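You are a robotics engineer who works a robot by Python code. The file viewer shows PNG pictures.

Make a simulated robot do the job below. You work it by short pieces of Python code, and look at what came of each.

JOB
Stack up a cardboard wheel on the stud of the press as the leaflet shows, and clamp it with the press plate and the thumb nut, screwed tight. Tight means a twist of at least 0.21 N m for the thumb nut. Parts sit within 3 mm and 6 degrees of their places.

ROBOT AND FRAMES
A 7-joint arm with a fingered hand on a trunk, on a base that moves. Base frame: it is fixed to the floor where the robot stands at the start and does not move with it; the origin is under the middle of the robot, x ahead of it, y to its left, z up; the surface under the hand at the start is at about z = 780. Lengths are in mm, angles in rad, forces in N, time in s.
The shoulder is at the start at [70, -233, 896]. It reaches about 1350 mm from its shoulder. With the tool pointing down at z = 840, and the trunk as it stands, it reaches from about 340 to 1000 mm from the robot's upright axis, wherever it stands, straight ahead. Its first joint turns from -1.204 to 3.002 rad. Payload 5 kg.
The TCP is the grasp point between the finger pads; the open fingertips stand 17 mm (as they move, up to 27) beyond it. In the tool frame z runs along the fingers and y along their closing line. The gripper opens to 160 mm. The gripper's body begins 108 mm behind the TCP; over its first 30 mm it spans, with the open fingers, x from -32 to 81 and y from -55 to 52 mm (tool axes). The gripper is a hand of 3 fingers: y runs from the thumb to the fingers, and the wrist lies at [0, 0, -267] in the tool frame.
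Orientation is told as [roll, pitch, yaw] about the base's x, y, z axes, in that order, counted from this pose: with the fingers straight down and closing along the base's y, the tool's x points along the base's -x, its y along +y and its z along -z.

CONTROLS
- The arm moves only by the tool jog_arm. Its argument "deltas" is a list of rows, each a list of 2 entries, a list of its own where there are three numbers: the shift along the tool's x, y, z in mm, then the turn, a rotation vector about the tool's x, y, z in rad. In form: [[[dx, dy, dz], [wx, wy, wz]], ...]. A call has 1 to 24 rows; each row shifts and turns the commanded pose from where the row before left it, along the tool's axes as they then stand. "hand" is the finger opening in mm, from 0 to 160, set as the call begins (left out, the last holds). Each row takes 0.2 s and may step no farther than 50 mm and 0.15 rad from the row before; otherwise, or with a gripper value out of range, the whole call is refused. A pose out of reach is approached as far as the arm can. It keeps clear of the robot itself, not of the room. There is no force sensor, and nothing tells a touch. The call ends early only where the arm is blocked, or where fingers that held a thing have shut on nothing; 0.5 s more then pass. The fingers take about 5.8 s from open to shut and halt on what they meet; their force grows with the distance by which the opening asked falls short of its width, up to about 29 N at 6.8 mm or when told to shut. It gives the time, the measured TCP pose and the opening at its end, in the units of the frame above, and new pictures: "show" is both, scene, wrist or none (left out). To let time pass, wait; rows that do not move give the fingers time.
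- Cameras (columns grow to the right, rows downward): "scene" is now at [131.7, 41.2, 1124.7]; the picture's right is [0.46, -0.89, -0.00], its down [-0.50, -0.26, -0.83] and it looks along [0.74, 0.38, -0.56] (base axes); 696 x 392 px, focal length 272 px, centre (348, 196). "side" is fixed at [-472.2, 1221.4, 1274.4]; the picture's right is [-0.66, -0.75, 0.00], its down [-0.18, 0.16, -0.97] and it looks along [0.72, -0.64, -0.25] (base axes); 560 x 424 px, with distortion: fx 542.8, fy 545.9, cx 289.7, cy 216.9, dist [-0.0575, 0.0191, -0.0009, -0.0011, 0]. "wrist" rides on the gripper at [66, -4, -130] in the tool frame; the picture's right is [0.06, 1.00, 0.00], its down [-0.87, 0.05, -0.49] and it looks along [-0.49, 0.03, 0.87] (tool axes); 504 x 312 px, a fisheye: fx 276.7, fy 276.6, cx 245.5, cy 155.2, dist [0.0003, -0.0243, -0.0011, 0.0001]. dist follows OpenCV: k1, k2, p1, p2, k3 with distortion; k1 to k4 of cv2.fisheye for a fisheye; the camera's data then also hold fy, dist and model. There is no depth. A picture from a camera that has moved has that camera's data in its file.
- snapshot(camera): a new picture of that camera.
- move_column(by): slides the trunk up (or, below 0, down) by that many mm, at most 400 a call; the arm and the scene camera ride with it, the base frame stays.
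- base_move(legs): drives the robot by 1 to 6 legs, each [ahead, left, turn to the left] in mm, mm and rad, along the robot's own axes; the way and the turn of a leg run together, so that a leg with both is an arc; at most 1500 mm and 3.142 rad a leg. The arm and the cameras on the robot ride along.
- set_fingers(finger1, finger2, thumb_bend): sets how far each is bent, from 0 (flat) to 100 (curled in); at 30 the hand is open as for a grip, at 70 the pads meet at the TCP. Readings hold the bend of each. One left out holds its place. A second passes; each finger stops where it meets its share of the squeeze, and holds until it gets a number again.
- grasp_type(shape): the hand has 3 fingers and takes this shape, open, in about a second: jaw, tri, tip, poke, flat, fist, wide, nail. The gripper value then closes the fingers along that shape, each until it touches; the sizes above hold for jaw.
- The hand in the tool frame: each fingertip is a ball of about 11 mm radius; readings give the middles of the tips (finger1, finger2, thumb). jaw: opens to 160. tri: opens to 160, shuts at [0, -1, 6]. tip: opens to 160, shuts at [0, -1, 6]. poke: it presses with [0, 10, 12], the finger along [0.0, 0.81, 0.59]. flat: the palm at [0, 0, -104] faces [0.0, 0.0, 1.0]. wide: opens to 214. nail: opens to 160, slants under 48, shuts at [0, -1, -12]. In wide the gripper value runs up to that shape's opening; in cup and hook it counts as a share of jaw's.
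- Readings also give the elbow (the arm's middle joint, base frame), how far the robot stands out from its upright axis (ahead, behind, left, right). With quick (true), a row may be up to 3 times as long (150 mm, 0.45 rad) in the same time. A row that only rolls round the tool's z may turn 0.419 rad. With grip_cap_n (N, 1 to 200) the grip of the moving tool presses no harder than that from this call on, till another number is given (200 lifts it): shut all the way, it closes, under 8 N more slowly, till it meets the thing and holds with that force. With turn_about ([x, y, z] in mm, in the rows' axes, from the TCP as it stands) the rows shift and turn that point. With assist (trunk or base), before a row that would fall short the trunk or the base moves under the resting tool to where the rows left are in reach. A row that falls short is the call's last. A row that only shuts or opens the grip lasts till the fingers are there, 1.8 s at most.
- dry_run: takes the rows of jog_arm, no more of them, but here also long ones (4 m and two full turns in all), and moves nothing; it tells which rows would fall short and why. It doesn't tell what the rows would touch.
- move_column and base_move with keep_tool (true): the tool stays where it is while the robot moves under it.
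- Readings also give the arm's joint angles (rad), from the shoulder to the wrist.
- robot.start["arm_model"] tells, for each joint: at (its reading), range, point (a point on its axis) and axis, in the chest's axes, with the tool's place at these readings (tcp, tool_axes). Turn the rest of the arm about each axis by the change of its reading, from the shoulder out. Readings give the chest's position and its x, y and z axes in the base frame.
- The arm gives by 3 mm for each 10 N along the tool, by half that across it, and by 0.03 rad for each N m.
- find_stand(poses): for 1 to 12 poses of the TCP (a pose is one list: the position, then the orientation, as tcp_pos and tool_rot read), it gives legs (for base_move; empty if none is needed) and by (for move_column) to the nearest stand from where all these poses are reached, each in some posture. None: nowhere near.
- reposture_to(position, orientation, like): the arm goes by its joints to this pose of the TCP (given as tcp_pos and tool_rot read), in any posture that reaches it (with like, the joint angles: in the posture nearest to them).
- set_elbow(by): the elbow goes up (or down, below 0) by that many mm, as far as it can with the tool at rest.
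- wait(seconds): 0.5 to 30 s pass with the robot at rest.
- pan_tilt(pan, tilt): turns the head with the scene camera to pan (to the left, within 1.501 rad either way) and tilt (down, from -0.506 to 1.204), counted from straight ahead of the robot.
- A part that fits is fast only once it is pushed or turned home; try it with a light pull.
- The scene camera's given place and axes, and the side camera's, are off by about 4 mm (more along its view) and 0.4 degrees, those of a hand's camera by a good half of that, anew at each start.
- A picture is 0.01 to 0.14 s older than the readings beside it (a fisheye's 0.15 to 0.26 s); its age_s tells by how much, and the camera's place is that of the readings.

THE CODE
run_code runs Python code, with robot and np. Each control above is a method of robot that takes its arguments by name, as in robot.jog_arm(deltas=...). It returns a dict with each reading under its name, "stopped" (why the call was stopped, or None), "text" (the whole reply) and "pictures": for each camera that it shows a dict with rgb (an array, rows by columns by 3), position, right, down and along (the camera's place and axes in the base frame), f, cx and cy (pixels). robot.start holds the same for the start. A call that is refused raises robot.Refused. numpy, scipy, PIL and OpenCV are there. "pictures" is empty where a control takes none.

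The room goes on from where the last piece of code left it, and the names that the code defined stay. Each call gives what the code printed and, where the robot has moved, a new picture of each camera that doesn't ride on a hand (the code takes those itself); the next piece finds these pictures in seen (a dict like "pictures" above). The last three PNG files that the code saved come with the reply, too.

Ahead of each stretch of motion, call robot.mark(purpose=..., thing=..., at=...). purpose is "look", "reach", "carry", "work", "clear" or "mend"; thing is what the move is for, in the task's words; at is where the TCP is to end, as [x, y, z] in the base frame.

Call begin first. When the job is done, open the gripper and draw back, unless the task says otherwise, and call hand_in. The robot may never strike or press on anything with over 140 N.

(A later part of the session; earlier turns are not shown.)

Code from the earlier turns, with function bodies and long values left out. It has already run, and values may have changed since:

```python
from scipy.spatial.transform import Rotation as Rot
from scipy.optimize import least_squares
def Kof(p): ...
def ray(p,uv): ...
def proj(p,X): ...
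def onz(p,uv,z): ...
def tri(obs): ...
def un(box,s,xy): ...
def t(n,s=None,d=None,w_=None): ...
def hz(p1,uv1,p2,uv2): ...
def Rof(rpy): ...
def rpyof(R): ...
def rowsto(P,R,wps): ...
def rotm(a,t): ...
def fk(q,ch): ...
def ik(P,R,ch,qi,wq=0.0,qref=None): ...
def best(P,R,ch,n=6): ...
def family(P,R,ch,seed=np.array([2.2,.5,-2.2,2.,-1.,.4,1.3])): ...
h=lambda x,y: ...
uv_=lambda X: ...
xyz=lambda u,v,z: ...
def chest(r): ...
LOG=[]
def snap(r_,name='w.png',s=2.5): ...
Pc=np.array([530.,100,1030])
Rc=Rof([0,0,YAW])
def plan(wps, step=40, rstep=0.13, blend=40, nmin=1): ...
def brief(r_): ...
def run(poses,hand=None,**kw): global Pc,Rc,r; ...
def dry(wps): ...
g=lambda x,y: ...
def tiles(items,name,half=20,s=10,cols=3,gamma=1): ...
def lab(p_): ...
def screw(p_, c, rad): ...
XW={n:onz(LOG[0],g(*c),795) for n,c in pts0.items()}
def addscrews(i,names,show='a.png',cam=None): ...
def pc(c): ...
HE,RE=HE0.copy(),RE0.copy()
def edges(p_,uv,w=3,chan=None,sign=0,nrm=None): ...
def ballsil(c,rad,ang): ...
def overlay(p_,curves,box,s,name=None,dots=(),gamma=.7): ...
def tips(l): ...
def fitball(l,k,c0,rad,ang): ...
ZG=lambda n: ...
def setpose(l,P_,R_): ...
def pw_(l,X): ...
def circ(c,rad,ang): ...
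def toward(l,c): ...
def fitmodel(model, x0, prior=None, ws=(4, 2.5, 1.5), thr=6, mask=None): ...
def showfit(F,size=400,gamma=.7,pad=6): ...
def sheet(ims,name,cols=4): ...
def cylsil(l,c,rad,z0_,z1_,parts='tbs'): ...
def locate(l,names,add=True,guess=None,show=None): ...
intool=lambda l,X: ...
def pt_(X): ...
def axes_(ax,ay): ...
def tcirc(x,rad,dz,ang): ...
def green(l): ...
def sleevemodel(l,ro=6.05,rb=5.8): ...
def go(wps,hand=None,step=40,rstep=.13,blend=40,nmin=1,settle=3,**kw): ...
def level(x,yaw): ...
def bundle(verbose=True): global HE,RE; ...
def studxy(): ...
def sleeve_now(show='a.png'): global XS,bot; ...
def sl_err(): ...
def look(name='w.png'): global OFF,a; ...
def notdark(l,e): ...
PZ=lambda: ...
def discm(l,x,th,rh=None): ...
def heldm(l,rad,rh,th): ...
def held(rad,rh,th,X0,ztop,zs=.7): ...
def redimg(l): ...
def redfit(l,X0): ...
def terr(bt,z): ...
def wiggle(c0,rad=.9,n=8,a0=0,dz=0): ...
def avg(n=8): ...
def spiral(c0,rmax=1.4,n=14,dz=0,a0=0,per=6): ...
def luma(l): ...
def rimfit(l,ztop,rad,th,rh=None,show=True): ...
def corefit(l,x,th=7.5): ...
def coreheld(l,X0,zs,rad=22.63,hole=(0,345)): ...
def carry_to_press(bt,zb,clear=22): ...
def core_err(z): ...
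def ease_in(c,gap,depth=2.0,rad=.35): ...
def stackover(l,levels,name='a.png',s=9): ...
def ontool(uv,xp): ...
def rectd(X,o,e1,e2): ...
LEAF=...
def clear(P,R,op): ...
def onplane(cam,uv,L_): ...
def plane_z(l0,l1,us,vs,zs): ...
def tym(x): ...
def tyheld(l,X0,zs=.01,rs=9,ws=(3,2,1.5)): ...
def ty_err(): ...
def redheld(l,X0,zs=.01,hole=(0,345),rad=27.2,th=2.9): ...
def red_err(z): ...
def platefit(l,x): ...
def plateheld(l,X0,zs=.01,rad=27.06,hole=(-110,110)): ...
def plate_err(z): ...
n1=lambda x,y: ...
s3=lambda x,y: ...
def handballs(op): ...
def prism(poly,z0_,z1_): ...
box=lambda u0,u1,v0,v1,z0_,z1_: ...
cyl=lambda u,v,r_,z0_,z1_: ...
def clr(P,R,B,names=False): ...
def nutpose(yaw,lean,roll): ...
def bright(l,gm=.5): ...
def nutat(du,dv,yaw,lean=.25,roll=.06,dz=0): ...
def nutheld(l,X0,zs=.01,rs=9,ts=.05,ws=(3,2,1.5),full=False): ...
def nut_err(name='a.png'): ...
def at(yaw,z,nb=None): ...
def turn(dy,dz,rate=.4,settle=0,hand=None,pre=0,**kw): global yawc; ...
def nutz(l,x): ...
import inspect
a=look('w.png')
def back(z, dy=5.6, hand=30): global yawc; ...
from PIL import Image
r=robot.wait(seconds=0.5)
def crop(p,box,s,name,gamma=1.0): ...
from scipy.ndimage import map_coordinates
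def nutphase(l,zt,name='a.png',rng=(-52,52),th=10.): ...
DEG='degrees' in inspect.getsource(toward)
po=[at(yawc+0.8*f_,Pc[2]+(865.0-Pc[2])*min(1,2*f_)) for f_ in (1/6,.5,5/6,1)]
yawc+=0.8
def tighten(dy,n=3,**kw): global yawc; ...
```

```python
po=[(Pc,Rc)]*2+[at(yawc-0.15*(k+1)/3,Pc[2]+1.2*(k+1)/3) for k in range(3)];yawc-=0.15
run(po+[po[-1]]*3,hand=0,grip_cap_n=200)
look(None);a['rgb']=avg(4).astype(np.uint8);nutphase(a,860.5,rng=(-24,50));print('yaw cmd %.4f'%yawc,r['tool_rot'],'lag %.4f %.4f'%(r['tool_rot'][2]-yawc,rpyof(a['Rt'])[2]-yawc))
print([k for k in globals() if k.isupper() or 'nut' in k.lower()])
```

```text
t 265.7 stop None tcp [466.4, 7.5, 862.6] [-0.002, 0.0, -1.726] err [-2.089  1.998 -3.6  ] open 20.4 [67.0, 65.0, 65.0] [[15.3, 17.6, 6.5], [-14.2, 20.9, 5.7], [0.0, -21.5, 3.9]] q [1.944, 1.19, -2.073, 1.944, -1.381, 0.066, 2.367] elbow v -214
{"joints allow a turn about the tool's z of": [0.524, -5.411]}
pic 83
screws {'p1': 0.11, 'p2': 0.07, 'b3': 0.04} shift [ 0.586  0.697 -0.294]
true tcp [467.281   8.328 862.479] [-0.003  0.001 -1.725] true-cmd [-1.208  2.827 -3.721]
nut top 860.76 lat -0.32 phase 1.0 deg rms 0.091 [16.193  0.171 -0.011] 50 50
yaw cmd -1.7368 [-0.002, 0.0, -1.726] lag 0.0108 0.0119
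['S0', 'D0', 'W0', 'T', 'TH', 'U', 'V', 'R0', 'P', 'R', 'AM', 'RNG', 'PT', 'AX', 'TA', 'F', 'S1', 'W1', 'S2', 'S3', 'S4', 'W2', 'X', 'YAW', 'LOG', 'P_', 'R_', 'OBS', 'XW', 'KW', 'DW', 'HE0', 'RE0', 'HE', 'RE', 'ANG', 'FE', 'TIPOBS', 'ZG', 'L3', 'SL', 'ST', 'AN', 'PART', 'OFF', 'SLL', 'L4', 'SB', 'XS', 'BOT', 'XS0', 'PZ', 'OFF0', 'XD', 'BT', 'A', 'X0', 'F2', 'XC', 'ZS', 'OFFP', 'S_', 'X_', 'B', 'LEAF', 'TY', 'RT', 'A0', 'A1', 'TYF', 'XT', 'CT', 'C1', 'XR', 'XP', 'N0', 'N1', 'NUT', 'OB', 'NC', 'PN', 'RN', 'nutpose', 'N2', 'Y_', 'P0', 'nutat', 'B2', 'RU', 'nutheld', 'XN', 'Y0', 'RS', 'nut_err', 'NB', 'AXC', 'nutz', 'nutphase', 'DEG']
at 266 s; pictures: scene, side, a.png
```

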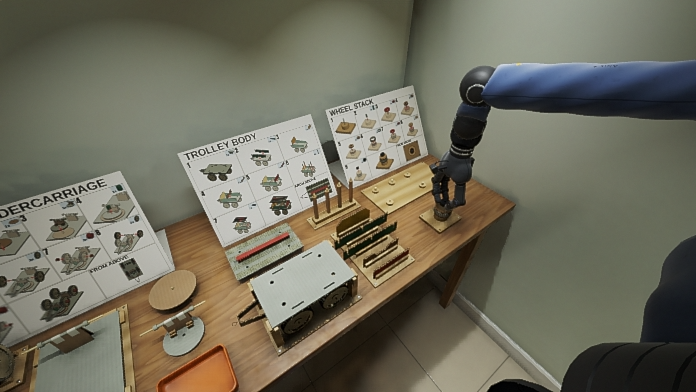

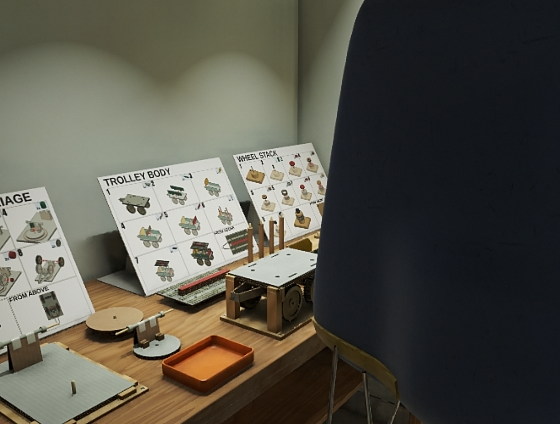

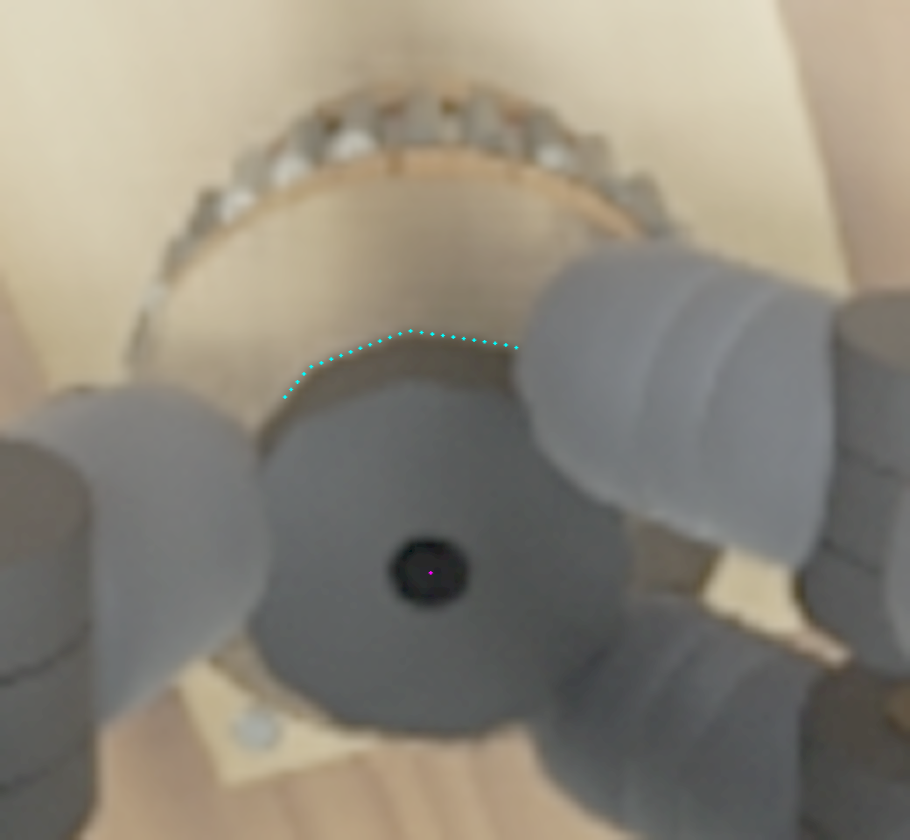

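```python
for k in ('N0','N1','N2','NUT','NC','PN','ST','XP','SL','AN'):
    v=globals()[k];print(k,v if not isinstance(v,dict) else list(v.keys()))
for i in range(48,72):
    l=LOG[i];print(i,l['r']['time'],np.round(l['P'],1),l['r']['tool_rot'],l['r']['opening'],'cam' in l)
```

```text
N0 ['position', 'right', 'down', 'along', 'f', 'cx', 'cy', 'fy', 'dist', 'model', 'age_s', 'rgb', 'P', 'R', 'r', 'Pt', 'Rt', 'cam', 'Pc', 'Rc']
N1 ['position', 'right', 'down', 'along', 'f', 'cx', 'cy', 'fy', 'dist', 'model', 'age_s', 'rgb', 'P', 'R', 'r', 'Pt', 'Rt', 'cam', 'Pc', 'Rc']
N2 ['position', 'right', 'down', 'along', 'f', 'cx', 'cy', 'fy', 'dist', 'model', 'age_s', 'rgb', 'P', 'R', 'r', 'Pt', 'Rt', 'cam', 'Pc', 'Rc']
NUT [361.679 654.574 776.377 794.197  15.339   2.672]
NC [386.349 679.067 795.3  ]
PN [359.829 655.821 799.294]
ST [468.888   6.64  812.606 850.686   2.814]
XP [-0.271  1.686  4.153  0.002  0.001  3.288]
SL [594.659 130.8   796.955 820.028   5.771   3.143]
AN [468.85    6.47  791.539 811.24   23.248]
48 129.1 [468.6   5.5 834.8] [-0.001, -0.001, -0.417] 50.1 True
49 133.2 [ 648.4 -110.9  827.7] [-0.002, -0.001, -0.417] 62.3 True
50 136.0 [ 648.7 -110.9  808.2] [-0.002, -0.001, -0.417] 45.6 True
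51 140.5 [467.2   5.  848.3] [-0.002, -0.001, -0.417] 45.6 True
52 142.6 [468.9   4.1 843. ] [0.0, -0.002, -0.418] 45.6 True
53 144.2 [468.4   4.1 840.3] [-0.002, -0.002, -0.418] 60.7 True
54 147.3 [708.6 -13.  834. ] [-0.002, -0.002, -0.418] 60.7 True
55 150.5 [707.9 -13.3 810.7] [-0.002, -0.002, -0.418] 44.8 True
56 154.2 [468.7   4.4 865.9] [0.001, 0.002, -0.419] 44.8 True
57 156.3 [467.4   5.6 860.2] [0.001, 0.002, -0.419] 44.7 True
58 158.0 [468.9   5.1 847.4] [0.001, 0.002, -0.419] 44.5 True
59 159.2 [469.3   5.8 846.9] [0.001, 0.002, -0.419] 56.7 True
60 168.6 [356.9 705.5 910.8] [0.06, -0.25, -1.664] 31.0 True
61 170.7 [357.4 665.  816.3] [0.06, -0.25, -1.664] 31.0 True
62 173.5 [360.7 656.7 801.7] [0.066, -0.245, -1.665] 18.8 True
63 175.8 [384.3 681.6 800.7] [0.058, -0.249, -1.999] 18.8 True
64 179.0 [383.1 680.5 800.1] [-0.006, -0.005, -2.053] 25.7 True
65 180.1 [382.6 680.6 800. ] [-0.004, -0.006, -2.053] 19.6 True
66 182.2 [405.8 667.1 964.9] [-0.004, -0.003, -2.205] 19.6 True
67 187.1 [560.9  43.4 888.5] [0.001, -0.002, -2.868] 19.6 True
68 189.4 [467.8   9.7 874.1] [0.001, -0.002, -2.868] 19.6 True
69 191.5 [467.4   8.  866.5] [0.001, -0.004, -2.87] 19.8 True
70 194.8 [470.1   5.1 866.9] [0.0, 0.002, 0.407] 20.2 True
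71 197.5 [467.4   7.6 865.3] [-0.004, 0.002, -2.189] 20.6 True
at 266 s; pictures: none, as the robot has not moved
```

```python
ims=[]
for i in (60,61):
    l=LOG[i];c=pw_(l,np.array([361.7,654.6,790]))[0].astype(int);w=30 if i==60 else 50
    ims.append(np.array(crop(l,(c[0]-w,c[1]-w,c[0]+w,c[1]+w),600/(2*w),None,.45)))
Image.fromarray(np.hstack(ims)).save('a.png')
print(type(LEAF), LEAF.keys() if isinstance(LEAF,dict) else np.shape(LEAF))
for k in ('S0','S1','S2','S3','S4','D0','W0','W1','W2'):
    v=globals()[k]
    if isinstance(v,dict) and 'rgb' in v:print(k,v['rgb'].shape,v['position'],v['along'])
if isinstance(LEAF,dict):crop(LEAF,(0,0,LEAF['rgb'].shape[1],LEAF['rgb'].shape[0]),3,'b.png')
crop(LOG[67],(0,0,504,312),3,'w.png',.7)
print({k:np.round(v,1) for k,v in XW.items()})
```

```text
<class 'list'> (3, 3, 3)
S0 (392, 696, 3) [ 131.7   41.2 1124.7] [ 0.737  0.379 -0.56 ]
S1 (392, 696, 3) [  65.7   80.6 1106.9] [ 0.117  0.686 -0.718]
S2 (392, 696, 3) [ -61.7  646.1 1106.9] [ 0.176  0.673 -0.718]
S3 (392, 696, 3) [  -3.6  534.6 1113.5] [ 0.694 -0.283 -0.662]
S4 (392, 696, 3) [  -2.8  534.6 1453. ] [ 0.694 -0.283 -0.662]
D0 (424, 560, 3) [-472.2 1221.4 1274.4] [ 0.725 -0.644 -0.245]
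W0 (312, 504, 3) [ 175.9  411.2 1350.4] [ 0.489  0.03  -0.872]
W1 (312, 504, 3) [  77.   966.9 1349.8] [ 0.489 -0.013 -0.872]
W2 (312, 504, 3) [  77.6  965.1 1689. ] [ 0.488 -0.013 -0.873]
{'p1': array([421. ,  44.8, 791.8]), 'p2': array([495.2,  61.9, 791.8]), 'p3': array([516.7, -32. , 791.8]), 'p4': array([442.5, -49. , 791.8]), 'b1': array([559.1, 158.9, 788.7]), 'b2': array([692.2, 189.4, 788.7]), 'b3': array([ 763.2, -119.5,  788.7]), 'b4': array([ 630.1, -150.1,  788.8]), 'r1': array([631.2, 236.4, 784.8]), 'r2': array([672.3, 246. , 784.8]), 'r3': array([590.1, 407.6, 784.8]), 'k1': array([565.7, 233.6, 788.2])}
at 266 s; pictures: a.png, w.png
```

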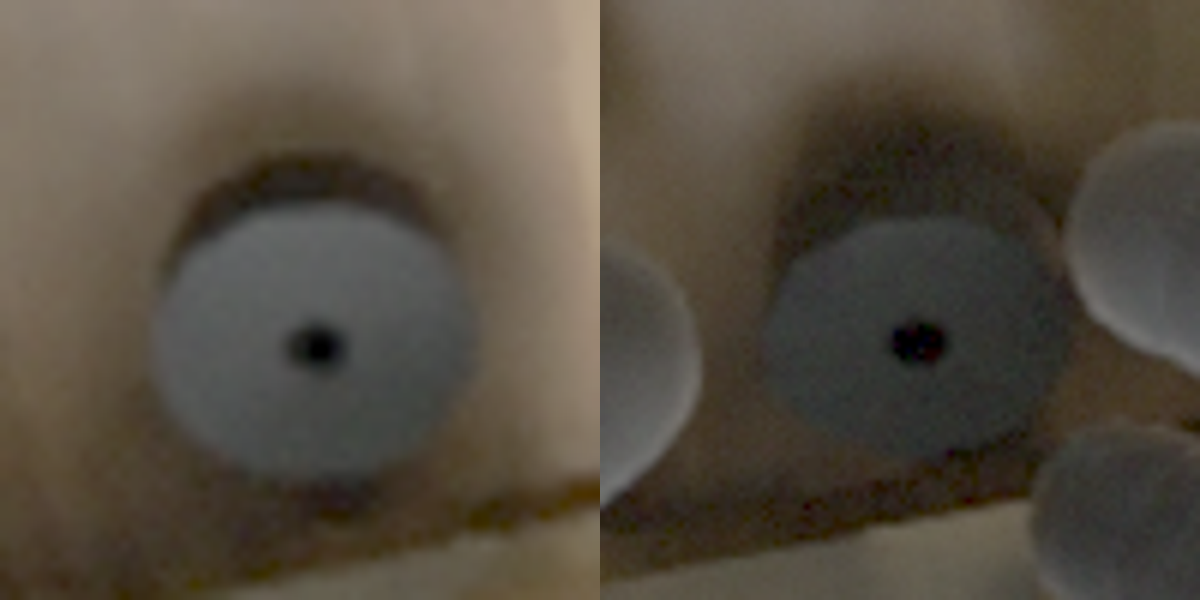

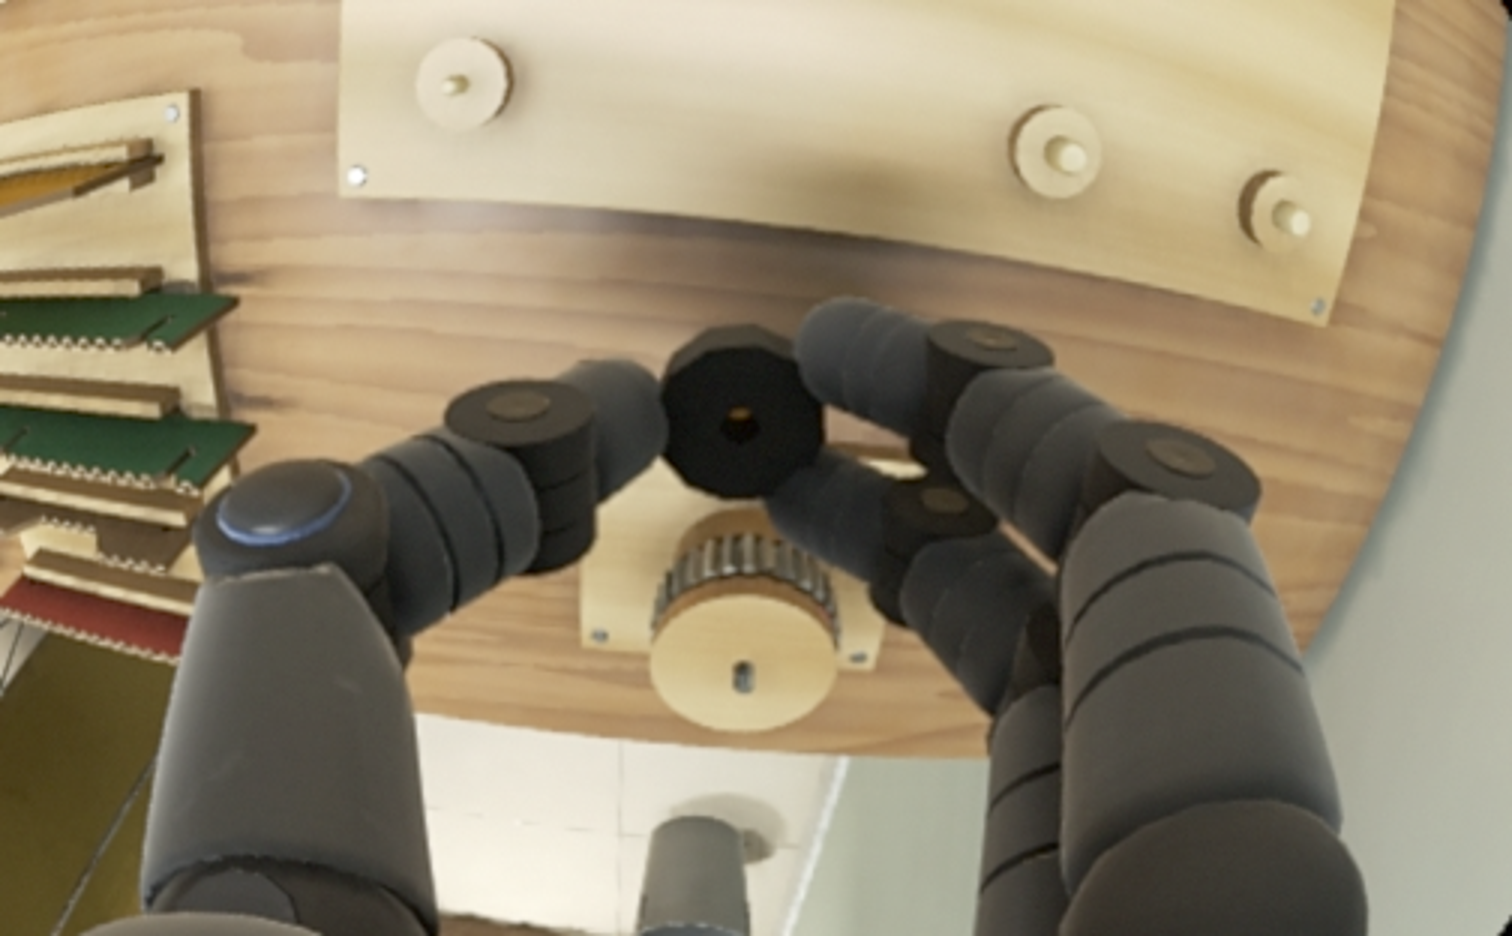

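```python
l=LOG[67];c0=studxy();t_=toward(l,[*c0,0])
full=np.arange(0,360,10.)
c=pw_(l,np.array([*c0,843.]))[0].astype(int)
cs=[pw_(l,circ([*c0,843.],27.1,full)),pw_(l,circ([*c0,843.],3.2,full[::2])),pw_(l,circ([*c0,850.7],2.8,full[::2])),pw_(l,circ([*c0,835.3],27.1,t_+np.linspace(-70,70,15))),pw_(l,circ([*c0,812.5],27.1,t_+np.linspace(-70,70,15))),pw_(l,circ([*c0,791.5],23.2,t_+np.linspace(-70,70,15)))]
box=(c[0]-38,c[1]-58,c[0]+38,c[1]+28)
Image.fromarray(np.hstack([overlay(l,cs,box,11,gamma=1),overlay(l,[],box,11,gamma=1)])).save('a.png')
print(l['cam']['position'],np.linalg.norm(l['cam']['position']-[*c0,843]))
print(LEAF)
# stored pictures that show the wheel leaflet best
C=np.mean(LEAF[-1],0) if True else None
for L_ in LEAF:
    C=np.mean(L_,0);out=[]
    for i,m in enumerate(LOG):
        d=C-m['position'];an=np.degrees(np.arccos(d@m['along']/np.linalg.norm(d)))
        if an<50:out.append((i,int(np.linalg.norm(d)),int(an)))
    print(C,out)
```

```text
[ 626.263   63.462 1019.92 ] 243.58790173436586
[(array([621.796, 693.827, 782.   ]), array([149.138,  34.157, 265.   ]), array([  94.881, -414.274,    0.   ])), (array([587.119, 822.842, 782.   ]), array([154.012,  35.274, 265.   ]), array([-94.881, 414.274,   0.   ])), (array([723.829, 230.41 , 782.   ]), array([149.138,  34.157, 265.   ]), array([  94.881, -414.274,    0.   ]))]
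[288.605 104.57  349.   ] [(0, 833, 40), (1, 722, 45), (2, 722, 45), (3, 722, 45), (4, 685, 47), (5, 684, 47), (6, 653, 49), (7, 652, 49), (8, 658, 49), (9, 693, 48), (10, 695, 39), (11, 673, 40), (12, 673, 40), (13, 673, 40), (14, 671, 40), (15, 668, 40), (16, 651, 40), (17, 635, 40), (18, 692, 42), (22, 642, 41), (23, 639, 41), (24, 639, 41), (25, 638, 41), (26, 636, 41), (27, 617, 42), (30, 644, 41), (31, 642, 41), (32, 637, 41), (33, 687, 42), (34, 693, 48), (37, 647, 41), (38, 639, 41), (39, 631, 42), (40, 989, 36), (41, 1003, 42), (42, 981, 44), (43, 981, 44), (44, 993, 28), (45, 647, 41), (46, 641, 42), (47, 635, 42), (48, 631, 42), (51, 645, 41), (52, 640, 42), (53, 637, 42), (56, 662, 41), (57, 656, 41), (58, 645, 41), (59, 643, 41), (60, 968, 5), (61, 877, 7), (62, 861, 7), (63, 882, 8), (64, 870, 20), (65, 869, 20), (66, 981, 15), (67, 747, 12), (68, 703, 17), (69, 695, 17), (70, 670, 36), (71, 682, 28), (72, 682, 28), (73, 682, 28), (74, 694, 17), (75, 680, 27), (76, 680, 27), (77, 678, 28), (78, 680, 27), (79, 678, 28), (80, 678, 28), (81, 663, 37), (82, 667, 35), (83, 670, 34)]
[215.417 424.13  349.   ] [(40, 827, 38), (41, 843, 45), (42, 818, 48), (43, 818, 48), (44, 845, 30), (60, 781, 18), (61, 682, 18), (62, 667, 19), (63, 691, 11), (64, 689, 4), (65, 689, 4), (66, 835, 3), (67, 860, 34), (68, 827, 37), (69, 821, 38), (70, 810, 44), (74, 819, 38)]
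[322.616 -49.902 349.   ] [(0, 845, 35), (1, 740, 41), (2, 740, 41), (3, 740, 41), (4, 703, 43), (5, 703, 43), (6, 671, 45), (7, 670, 45), (8, 677, 44), (9, 710, 43), (10, 687, 33), (11, 665, 34), (12, 665, 34), (13, 665, 34), (14, 663, 34), (15, 660, 34), (16, 643, 34), (17, 627, 34), (18, 689, 35), (22, 637, 35), (23, 634, 35), (24, 634, 35), (25, 633, 35), (26, 631, 35), (27, 612, 35), (28, 662, 49), (30, 639, 34), (31, 637, 35), (32, 632, 35), (33, 686, 36), (34, 704, 44), (37, 642, 35), (38, 634, 35), (39, 625, 35), (40, 1094, 37), (41, 1108, 42), (42, 1087, 45), (43, 1087, 45), (44, 1094, 30), (45, 642, 35), (46, 635, 35), (47, 630, 35), (48, 625, 35), (51, 639, 35), (52, 634, 35), (53, 631, 35), (56, 657, 34), (57, 651, 34), (58, 639, 35), (59, 638, 35), (60, 1083, 8), (61, 996, 11), (62, 981, 11), (63, 1001, 14), (64, 985, 26), (65, 984, 26), (66, 1081, 22), (67, 741, 3), (68, 693, 10), (69, 684, 10), (70, 653, 37), (71, 679, 15), (72, 679, 15), (73, 681, 15), (74, 683, 10), (75, 679, 14), (76, 679, 14), (77, 676, 14), (78, 680, 14), (79, 676, 15), (80, 676, 15), (81, 666, 25), (82, 669, 22), (83, 672, 20)]
at 266 s; pictures: a.png
```

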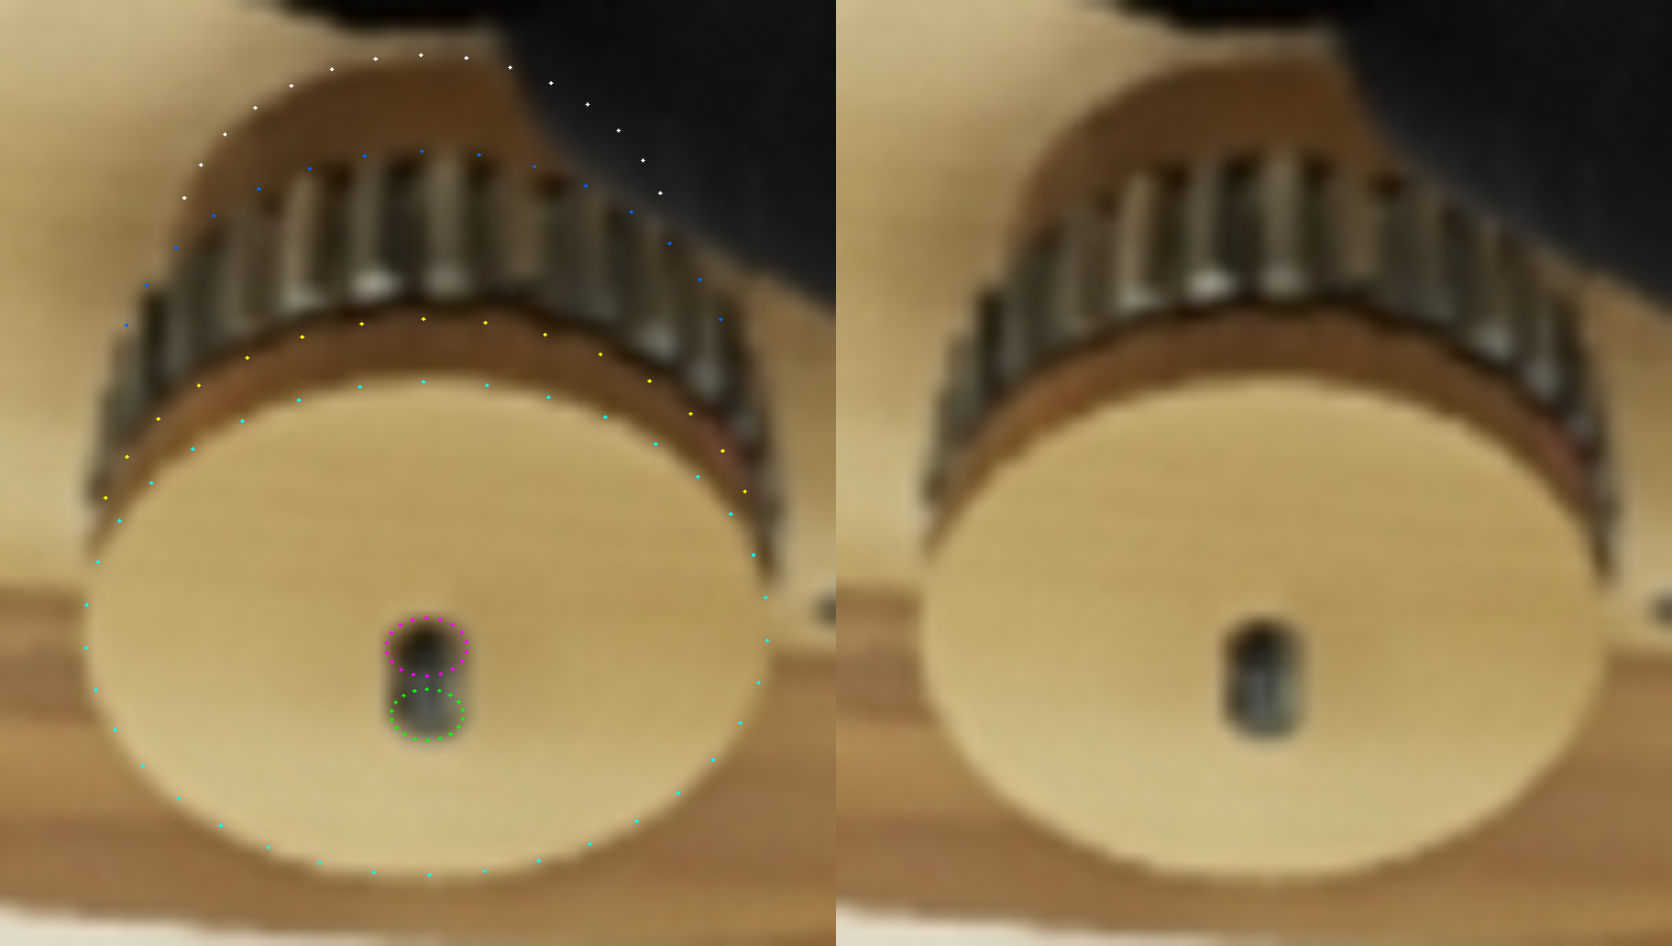

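```python
psi=-0.55;tau=0.9
Ry=Rof([0,0,psi]);h=-Ry[:,0]
RV=Ry@Rot.from_rotvec([0,-tau,0]).as_matrix()
PV=np.array([*studxy(),884.])-45*h
print('tool z',RV[:,2],'h',h,'cam',PV+RV@HE,'wrist',PV+RV@[0,0,-267])
wps=[(np.array([Pc[0],Pc[1],892.]),None),(PV,RV)]
dry(wps)
```

```text
tool z [ 0.668 -0.409 -0.622] h [ 0.853 -0.523 -0.   ] cam [305.443 103.696 912.505] wrist [ 252.147  139.344 1049.97 ]
every row is in reach
fingertips at the last pose, as now bent (base frame): [[434.0, 48.0, 866.0], [452.0, 41.0, 889.0], [420.0, 10.0, 879.0]]
at 266 s; pictures: scene, side
```

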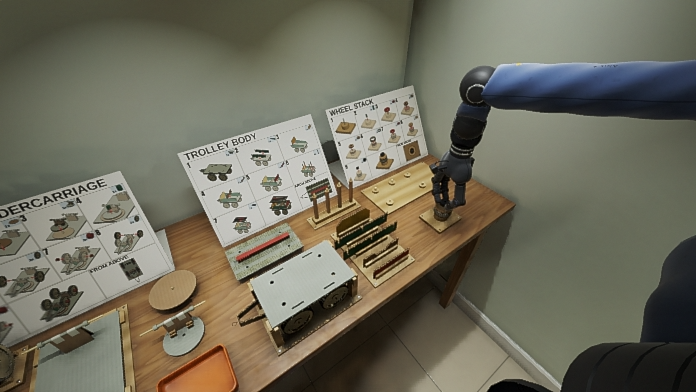

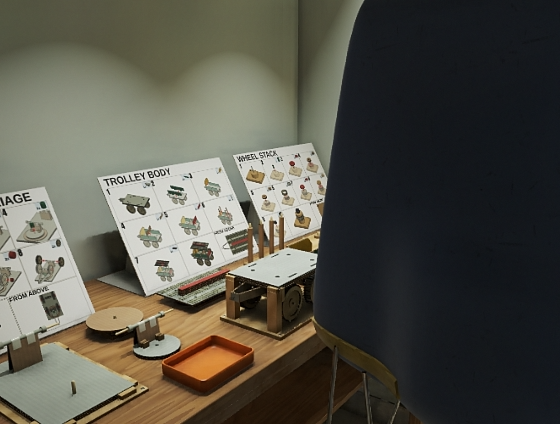

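```python
robot.mark(purpose='clear',thing='the thumb nut',at=list(map(float,PV)))
po=plan(wps,step=15,rstep=.14,blend=10)
run([(Pc,Rc)]*2+po+[po[-1]]*3,hand=60)
look('w.png');a['rgb']=avg(6).astype(np.uint8)
c0=studxy();t_=toward(a,[*c0,0]);c=pw_(a,np.array([*c0,835.]))[0].astype(int)
ar=t_+np.linspace(-90,90,13)
cs=[pw_(a,circ([*c0,z_],r_,ar)) for z_,r_ in ((860.5,16),(850.5,16),(843,27.3),(835,27.3),(812.5,27.3),(791.5,23.2))]
box=(c[0]-50,max(c[1]-68,0),c[0]+50,c[1]+50)
Image.fromarray(np.hstack([overlay(a,cs,box,8,gamma=.6)[::-1,::-1],overlay(a,[],box,8,gamma=.6)[::-1,::-1]])).save('a.png')
```

```text
t 271.5 stop None tcp [429.6, 31.7, 880.2] [-0.001, -0.901, -0.547] err [-0.851  1.675 -3.8  ] open 58.8 [55.0, 55.0, 55.0] [[15.6, 40.0, 5.8], [-15.2, 39.8, 7.0], [0.5, -42.6, 4.9]] q [1.916, 1.237, -2.283, 2.475, -1.34, -1.131, 1.691] elbow v -216
{"joints allow a turn about the tool's z of": [1.396, -4.538]}
pic 84
screws {'p2': 0.11, 'p4': 0.12} shift [-0.456 -0.667  0.275]
true tcp [428.678  31.322 879.661] [-0.002 -0.901 -0.548] true-cmd [-1.773  1.297 -4.339]
at 271 s; pictures: scene, side, w.png, a.png
```

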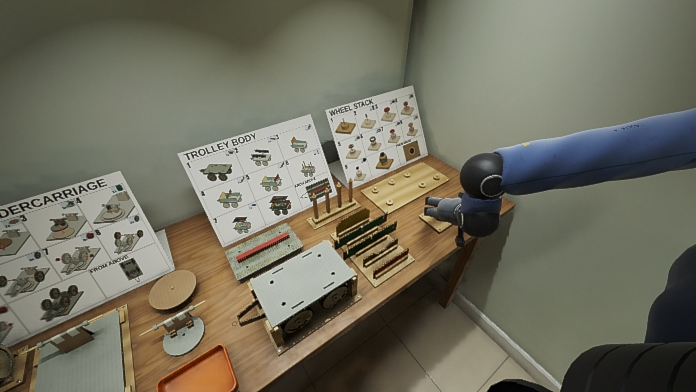

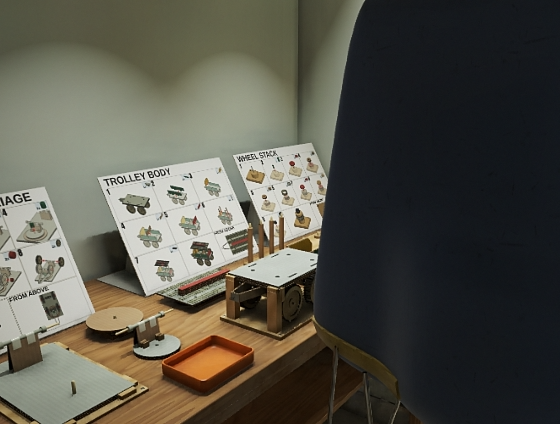

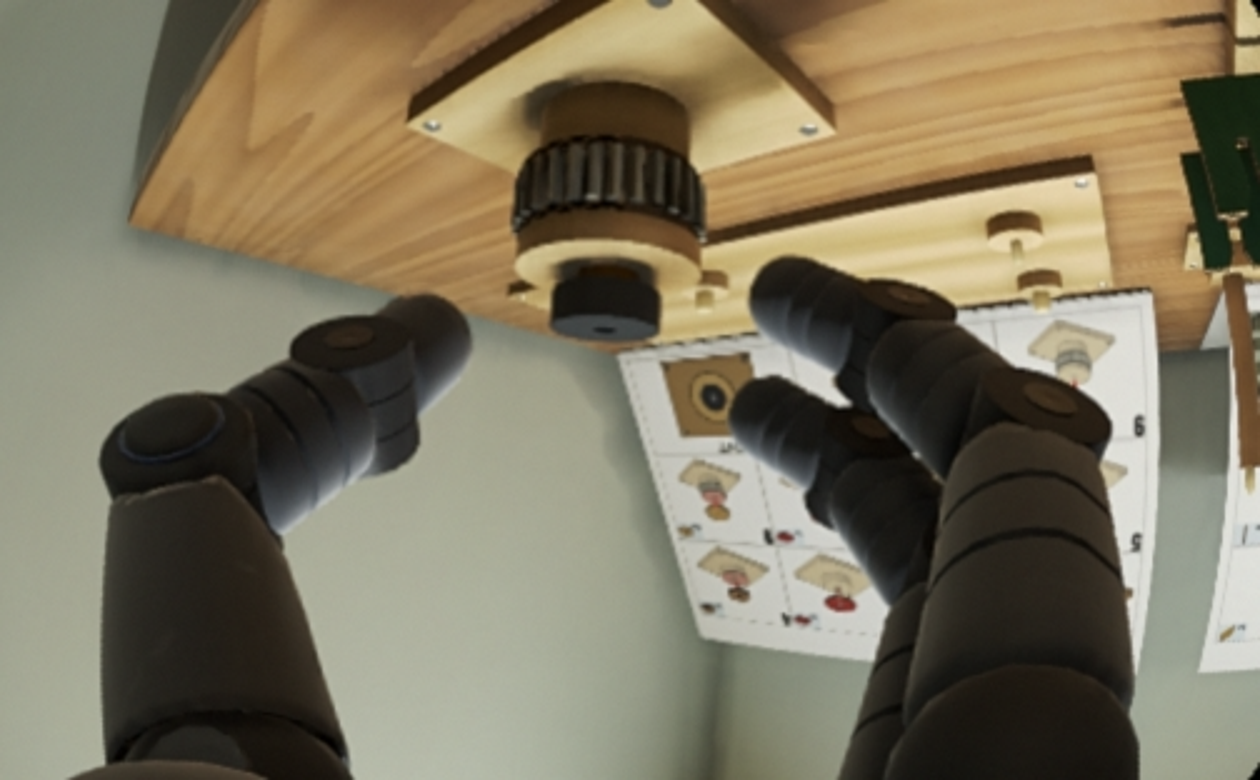

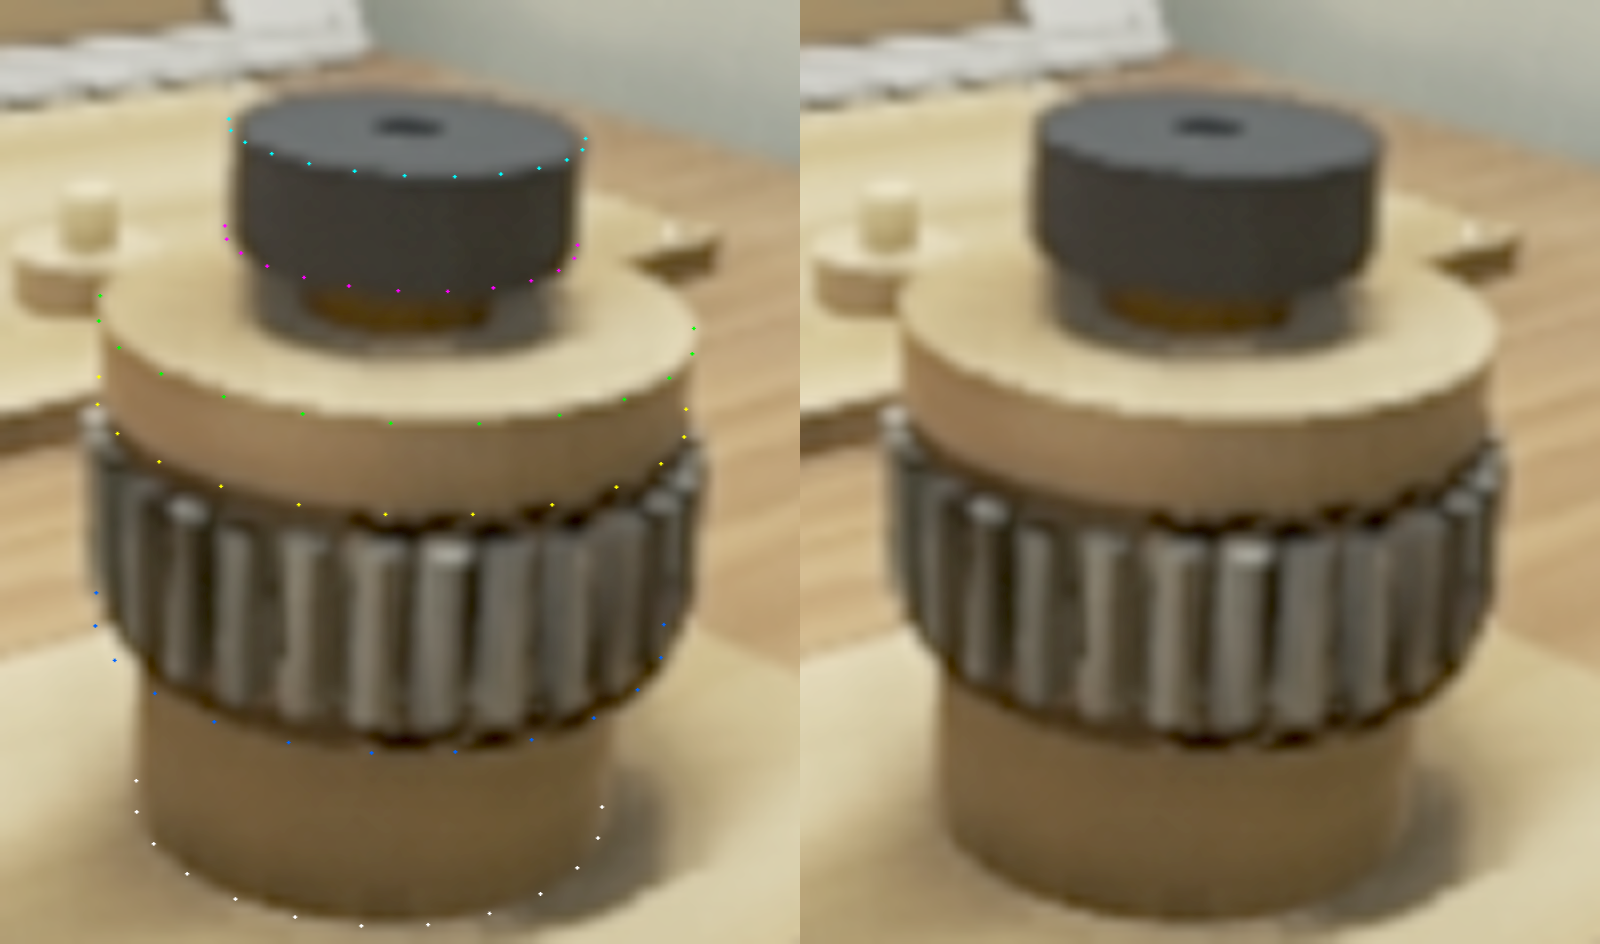

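```python
a['rgb']=avg(12).astype(np.uint8)
c=pw_(a,np.array([*c0,846.]))[0].astype(int);box=(c[0]-42,c[1]-30,c[0]+42,c[1]+26)
full=np.arange(0,360,10.)
cs=[pw_(a,circ([*c0,843],8.5,ar)),pw_(a,circ([*c0,845],8.5,ar)),pw_(a,circ([*c0,843],27.3,full)),pw_(a,circ([*c0,860.5],15.8,full))]
Image.fromarray(np.vstack([overlay(a,cs,box,14,gamma=.5)[::-1,::-1],overlay(a,[],box,14,gamma=.5)[::-1,::-1]])).save('a.png')
td=np.radians(t_);e=np.array([np.cos(td),np.sin(td)])
for z_ in np.arange(840,850,.5):
    u=pw_(a,np.array([*(c0+8.5*e),z_]))[0]
    print(z_,np.round(u,1),[round(float(map_coordinates(a['rgb'][...,k].astype(float),[[u[1]]*5,u[0]+np.arange(-2,3)],order=1).mean())) for k in range(3)])
```

```text
840.0 [243.3 100.4] [176, 157, 112]
840.5 [243.3 101. ] [164, 145, 103]
841.0 [243.3 101.7] [142, 124, 87]
841.5 [243.2 102.4] [117, 100, 69]
842.0 [243.2 103. ] [90, 75, 49]
842.5 [243.1 103.7] [79, 65, 44]
843.0 [243.1 104.3] [67, 54, 36]
843.5 [243.1 105. ] [54, 42, 25]
844.0 [243.  105.7] [44, 31, 14]
844.5 [243.  106.4] [38, 24, 6]
845.0 [243. 107.] [35, 20, 2]
845.5 [242.9 107.7] [35, 20, 2]
846.0 [242.9 108.4] [35, 21, 3]
846.5 [242.8 109.1] [33, 21, 5]
847.0 [242.8 109.7] [30, 21, 8]
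847.5 [242.8 110.4] [28, 20, 11]
848.0 [242.7 111.1] [25, 20, 13]
848.5 [242.7 111.8] [24, 20, 15]
849.0 [242.6 112.4] [23, 21, 16]
849.5 [242.6 113.1] [23, 21, 16]
at 271 s; pictures: a.png
```

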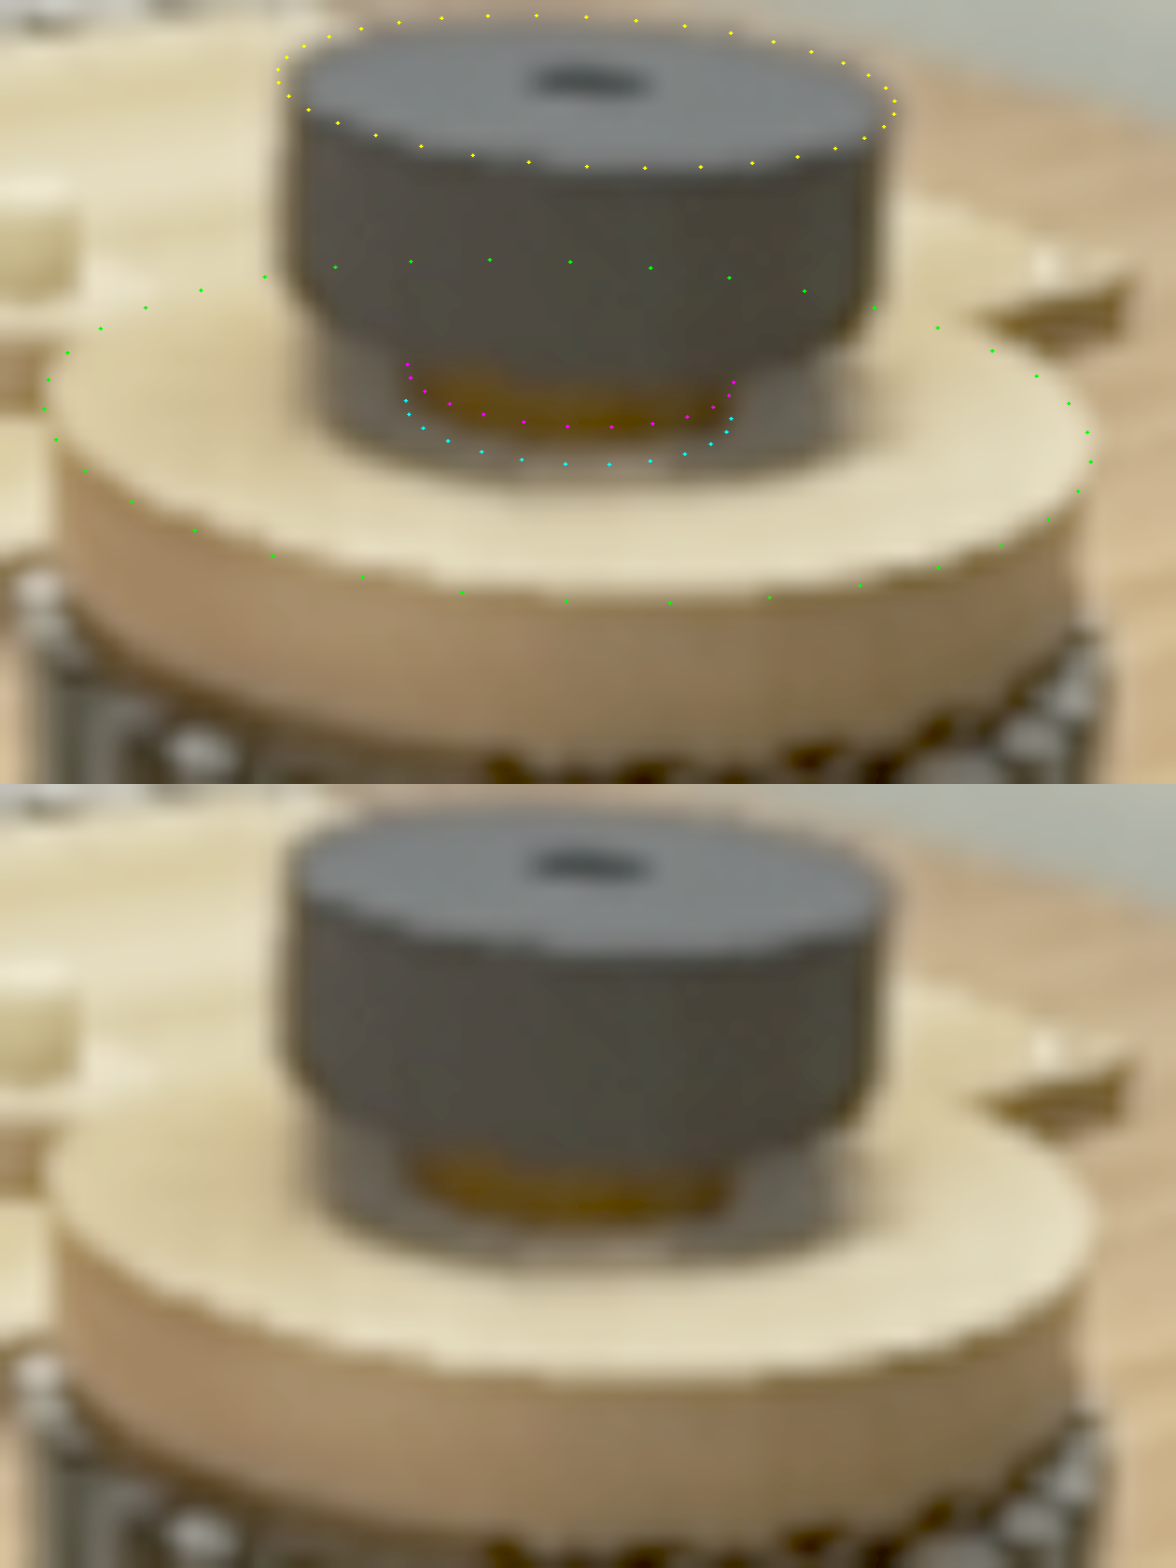

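```python
im=a['rgb'].astype(float);G=im@[.3,.59,.11]
def prof(P,ch=G):
    u=pw_(a,P);return map_coordinates(ch,[u[:,1],u[:,0]],order=3)
def cross(s,v,lo,hi):
    m=(lo+hi)/2;k=np.where(np.diff(np.sign(v-m))!=0)[0];return [round(float(s[i]),2) for i in k]
zs=np.arange(840,847,.02)
for q in (-50,-30,-10,10,30,50):
    d_=np.array([np.cos(td+np.radians(q)),np.sin(td+np.radians(q))])
    v=prof(np.c_[np.tile(c0+27.3*d_,(len(zs),1)),zs]);p=cross(zs,v,v[:40].mean(),v[-60:-20].mean())
    z2=np.arange(842.4,846,.02);v2=prof(np.c_[np.tile(c0+8.5*d_,(len(z2),1)),z2],im[...,2]);print(q,'plate top',p,'collar bottom',cross(z2,v2,v2[:15].mean(),v2.min()),round(v2[:15].mean()),round(v2.min()))
lat=np.array([-e[1],e[0]]);ss=np.arange(-13,13,.02)
v=prof(np.c_[c0+np.outer(ss,lat),np.full(len(ss),843.6)],im[...,2]);print('collar sides',cross(ss,v,np.median(v[abs(abs(ss)-11)<1]),np.median(v[abs(abs(ss)-6)<1])))
ss=np.arange(-32,32,.02);v=prof(np.c_[c0+np.outer(ss,lat),np.full(len(ss),855.)]);print('knob sides',cross(ss,v,np.median(v[abs(abs(ss)-20)<1]),np.median(v[abs(ss)<10])))
print('shadow colours',im[103,228],im[103,259],im[38:44,213:217].reshape(-1,3).mean(0))
```

```text
-50 plate top [843.7] collar bottom [843.84] 27 3
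-30 plate top [843.62] collar bottom [843.78] 32 2
-10 plate top [843.34] collar bottom [843.5] 42 1
10 plate top [843.62] collar bottom [843.66] 44 1
30 plate top [843.52] collar bottom [843.58] 45 1
50 plate top [843.32] collar bottom [843.66] 28 1
collar sides [-8.82, 8.86]
knob sides [-15.64, 15.86]
shadow colours [123. 107.  75.] [181. 160. 109.] [55.917 47.042 30.75 ]
at 271 s; pictures: none, as the robot has not moved
```

```python
PE=PV-40*h+[0,0,140];RE_=Ry@Rot.from_rotvec([0,-.45,0]).as_matrix()
t=robot.dry_run(deltas=rowsto(Pc,Rc,[(PE,RE_)]))['text'];print(t)
assert 'every row is in reach' in t
robot.mark(purpose='clear',thing='the thumb nut',at=list(map(float,PE)))
go([(PE,RE_)])
look('w.png')
s_=robot.snapshot(camera='scene')['pictures']['scene'];crop(s_,(100,70,540,392),3,'b.png')
```

```text
every row is in reach
fingertips at the last pose, as now bent (base frame): [[406.0, 91.0, 1009.0], [430.0, 77.0, 1021.0], [374.0, 15.0, 1017.0]]
t 274.4 stop None tcp [395.3, 53.0, 1020.5] [-0.001, -0.451, -0.547] err [-1.05   2.068 -3.5  ] open 58.8 [55.0, 55.0, 55.0] [[15.6, 40.0, 5.8], [-15.2, 39.8, 7.0], [0.5, -42.6, 4.9]] q [2.527, 1.243, -2.344, 2.454, -1.463, -0.168, 1.574] elbow v -197
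{"joints allow a turn about the tool's z of": [1.396, -4.538]}
pic 85
screws {'p1': 0.21, 'p2': 0.11, 'p4': 0.15, 'b1': 0.05, 'b2': 0.07, 'r2': 0.38, 'r3': 0.07} shift [-1.029  0.868  0.781]
true tcp [ 394.501   54.271 1021.008] [ 0.001 -0.45  -0.548] true-cmd [-1.849  3.339 -2.992]
at 274 s; pictures: scene, side, w.png, b.png
```

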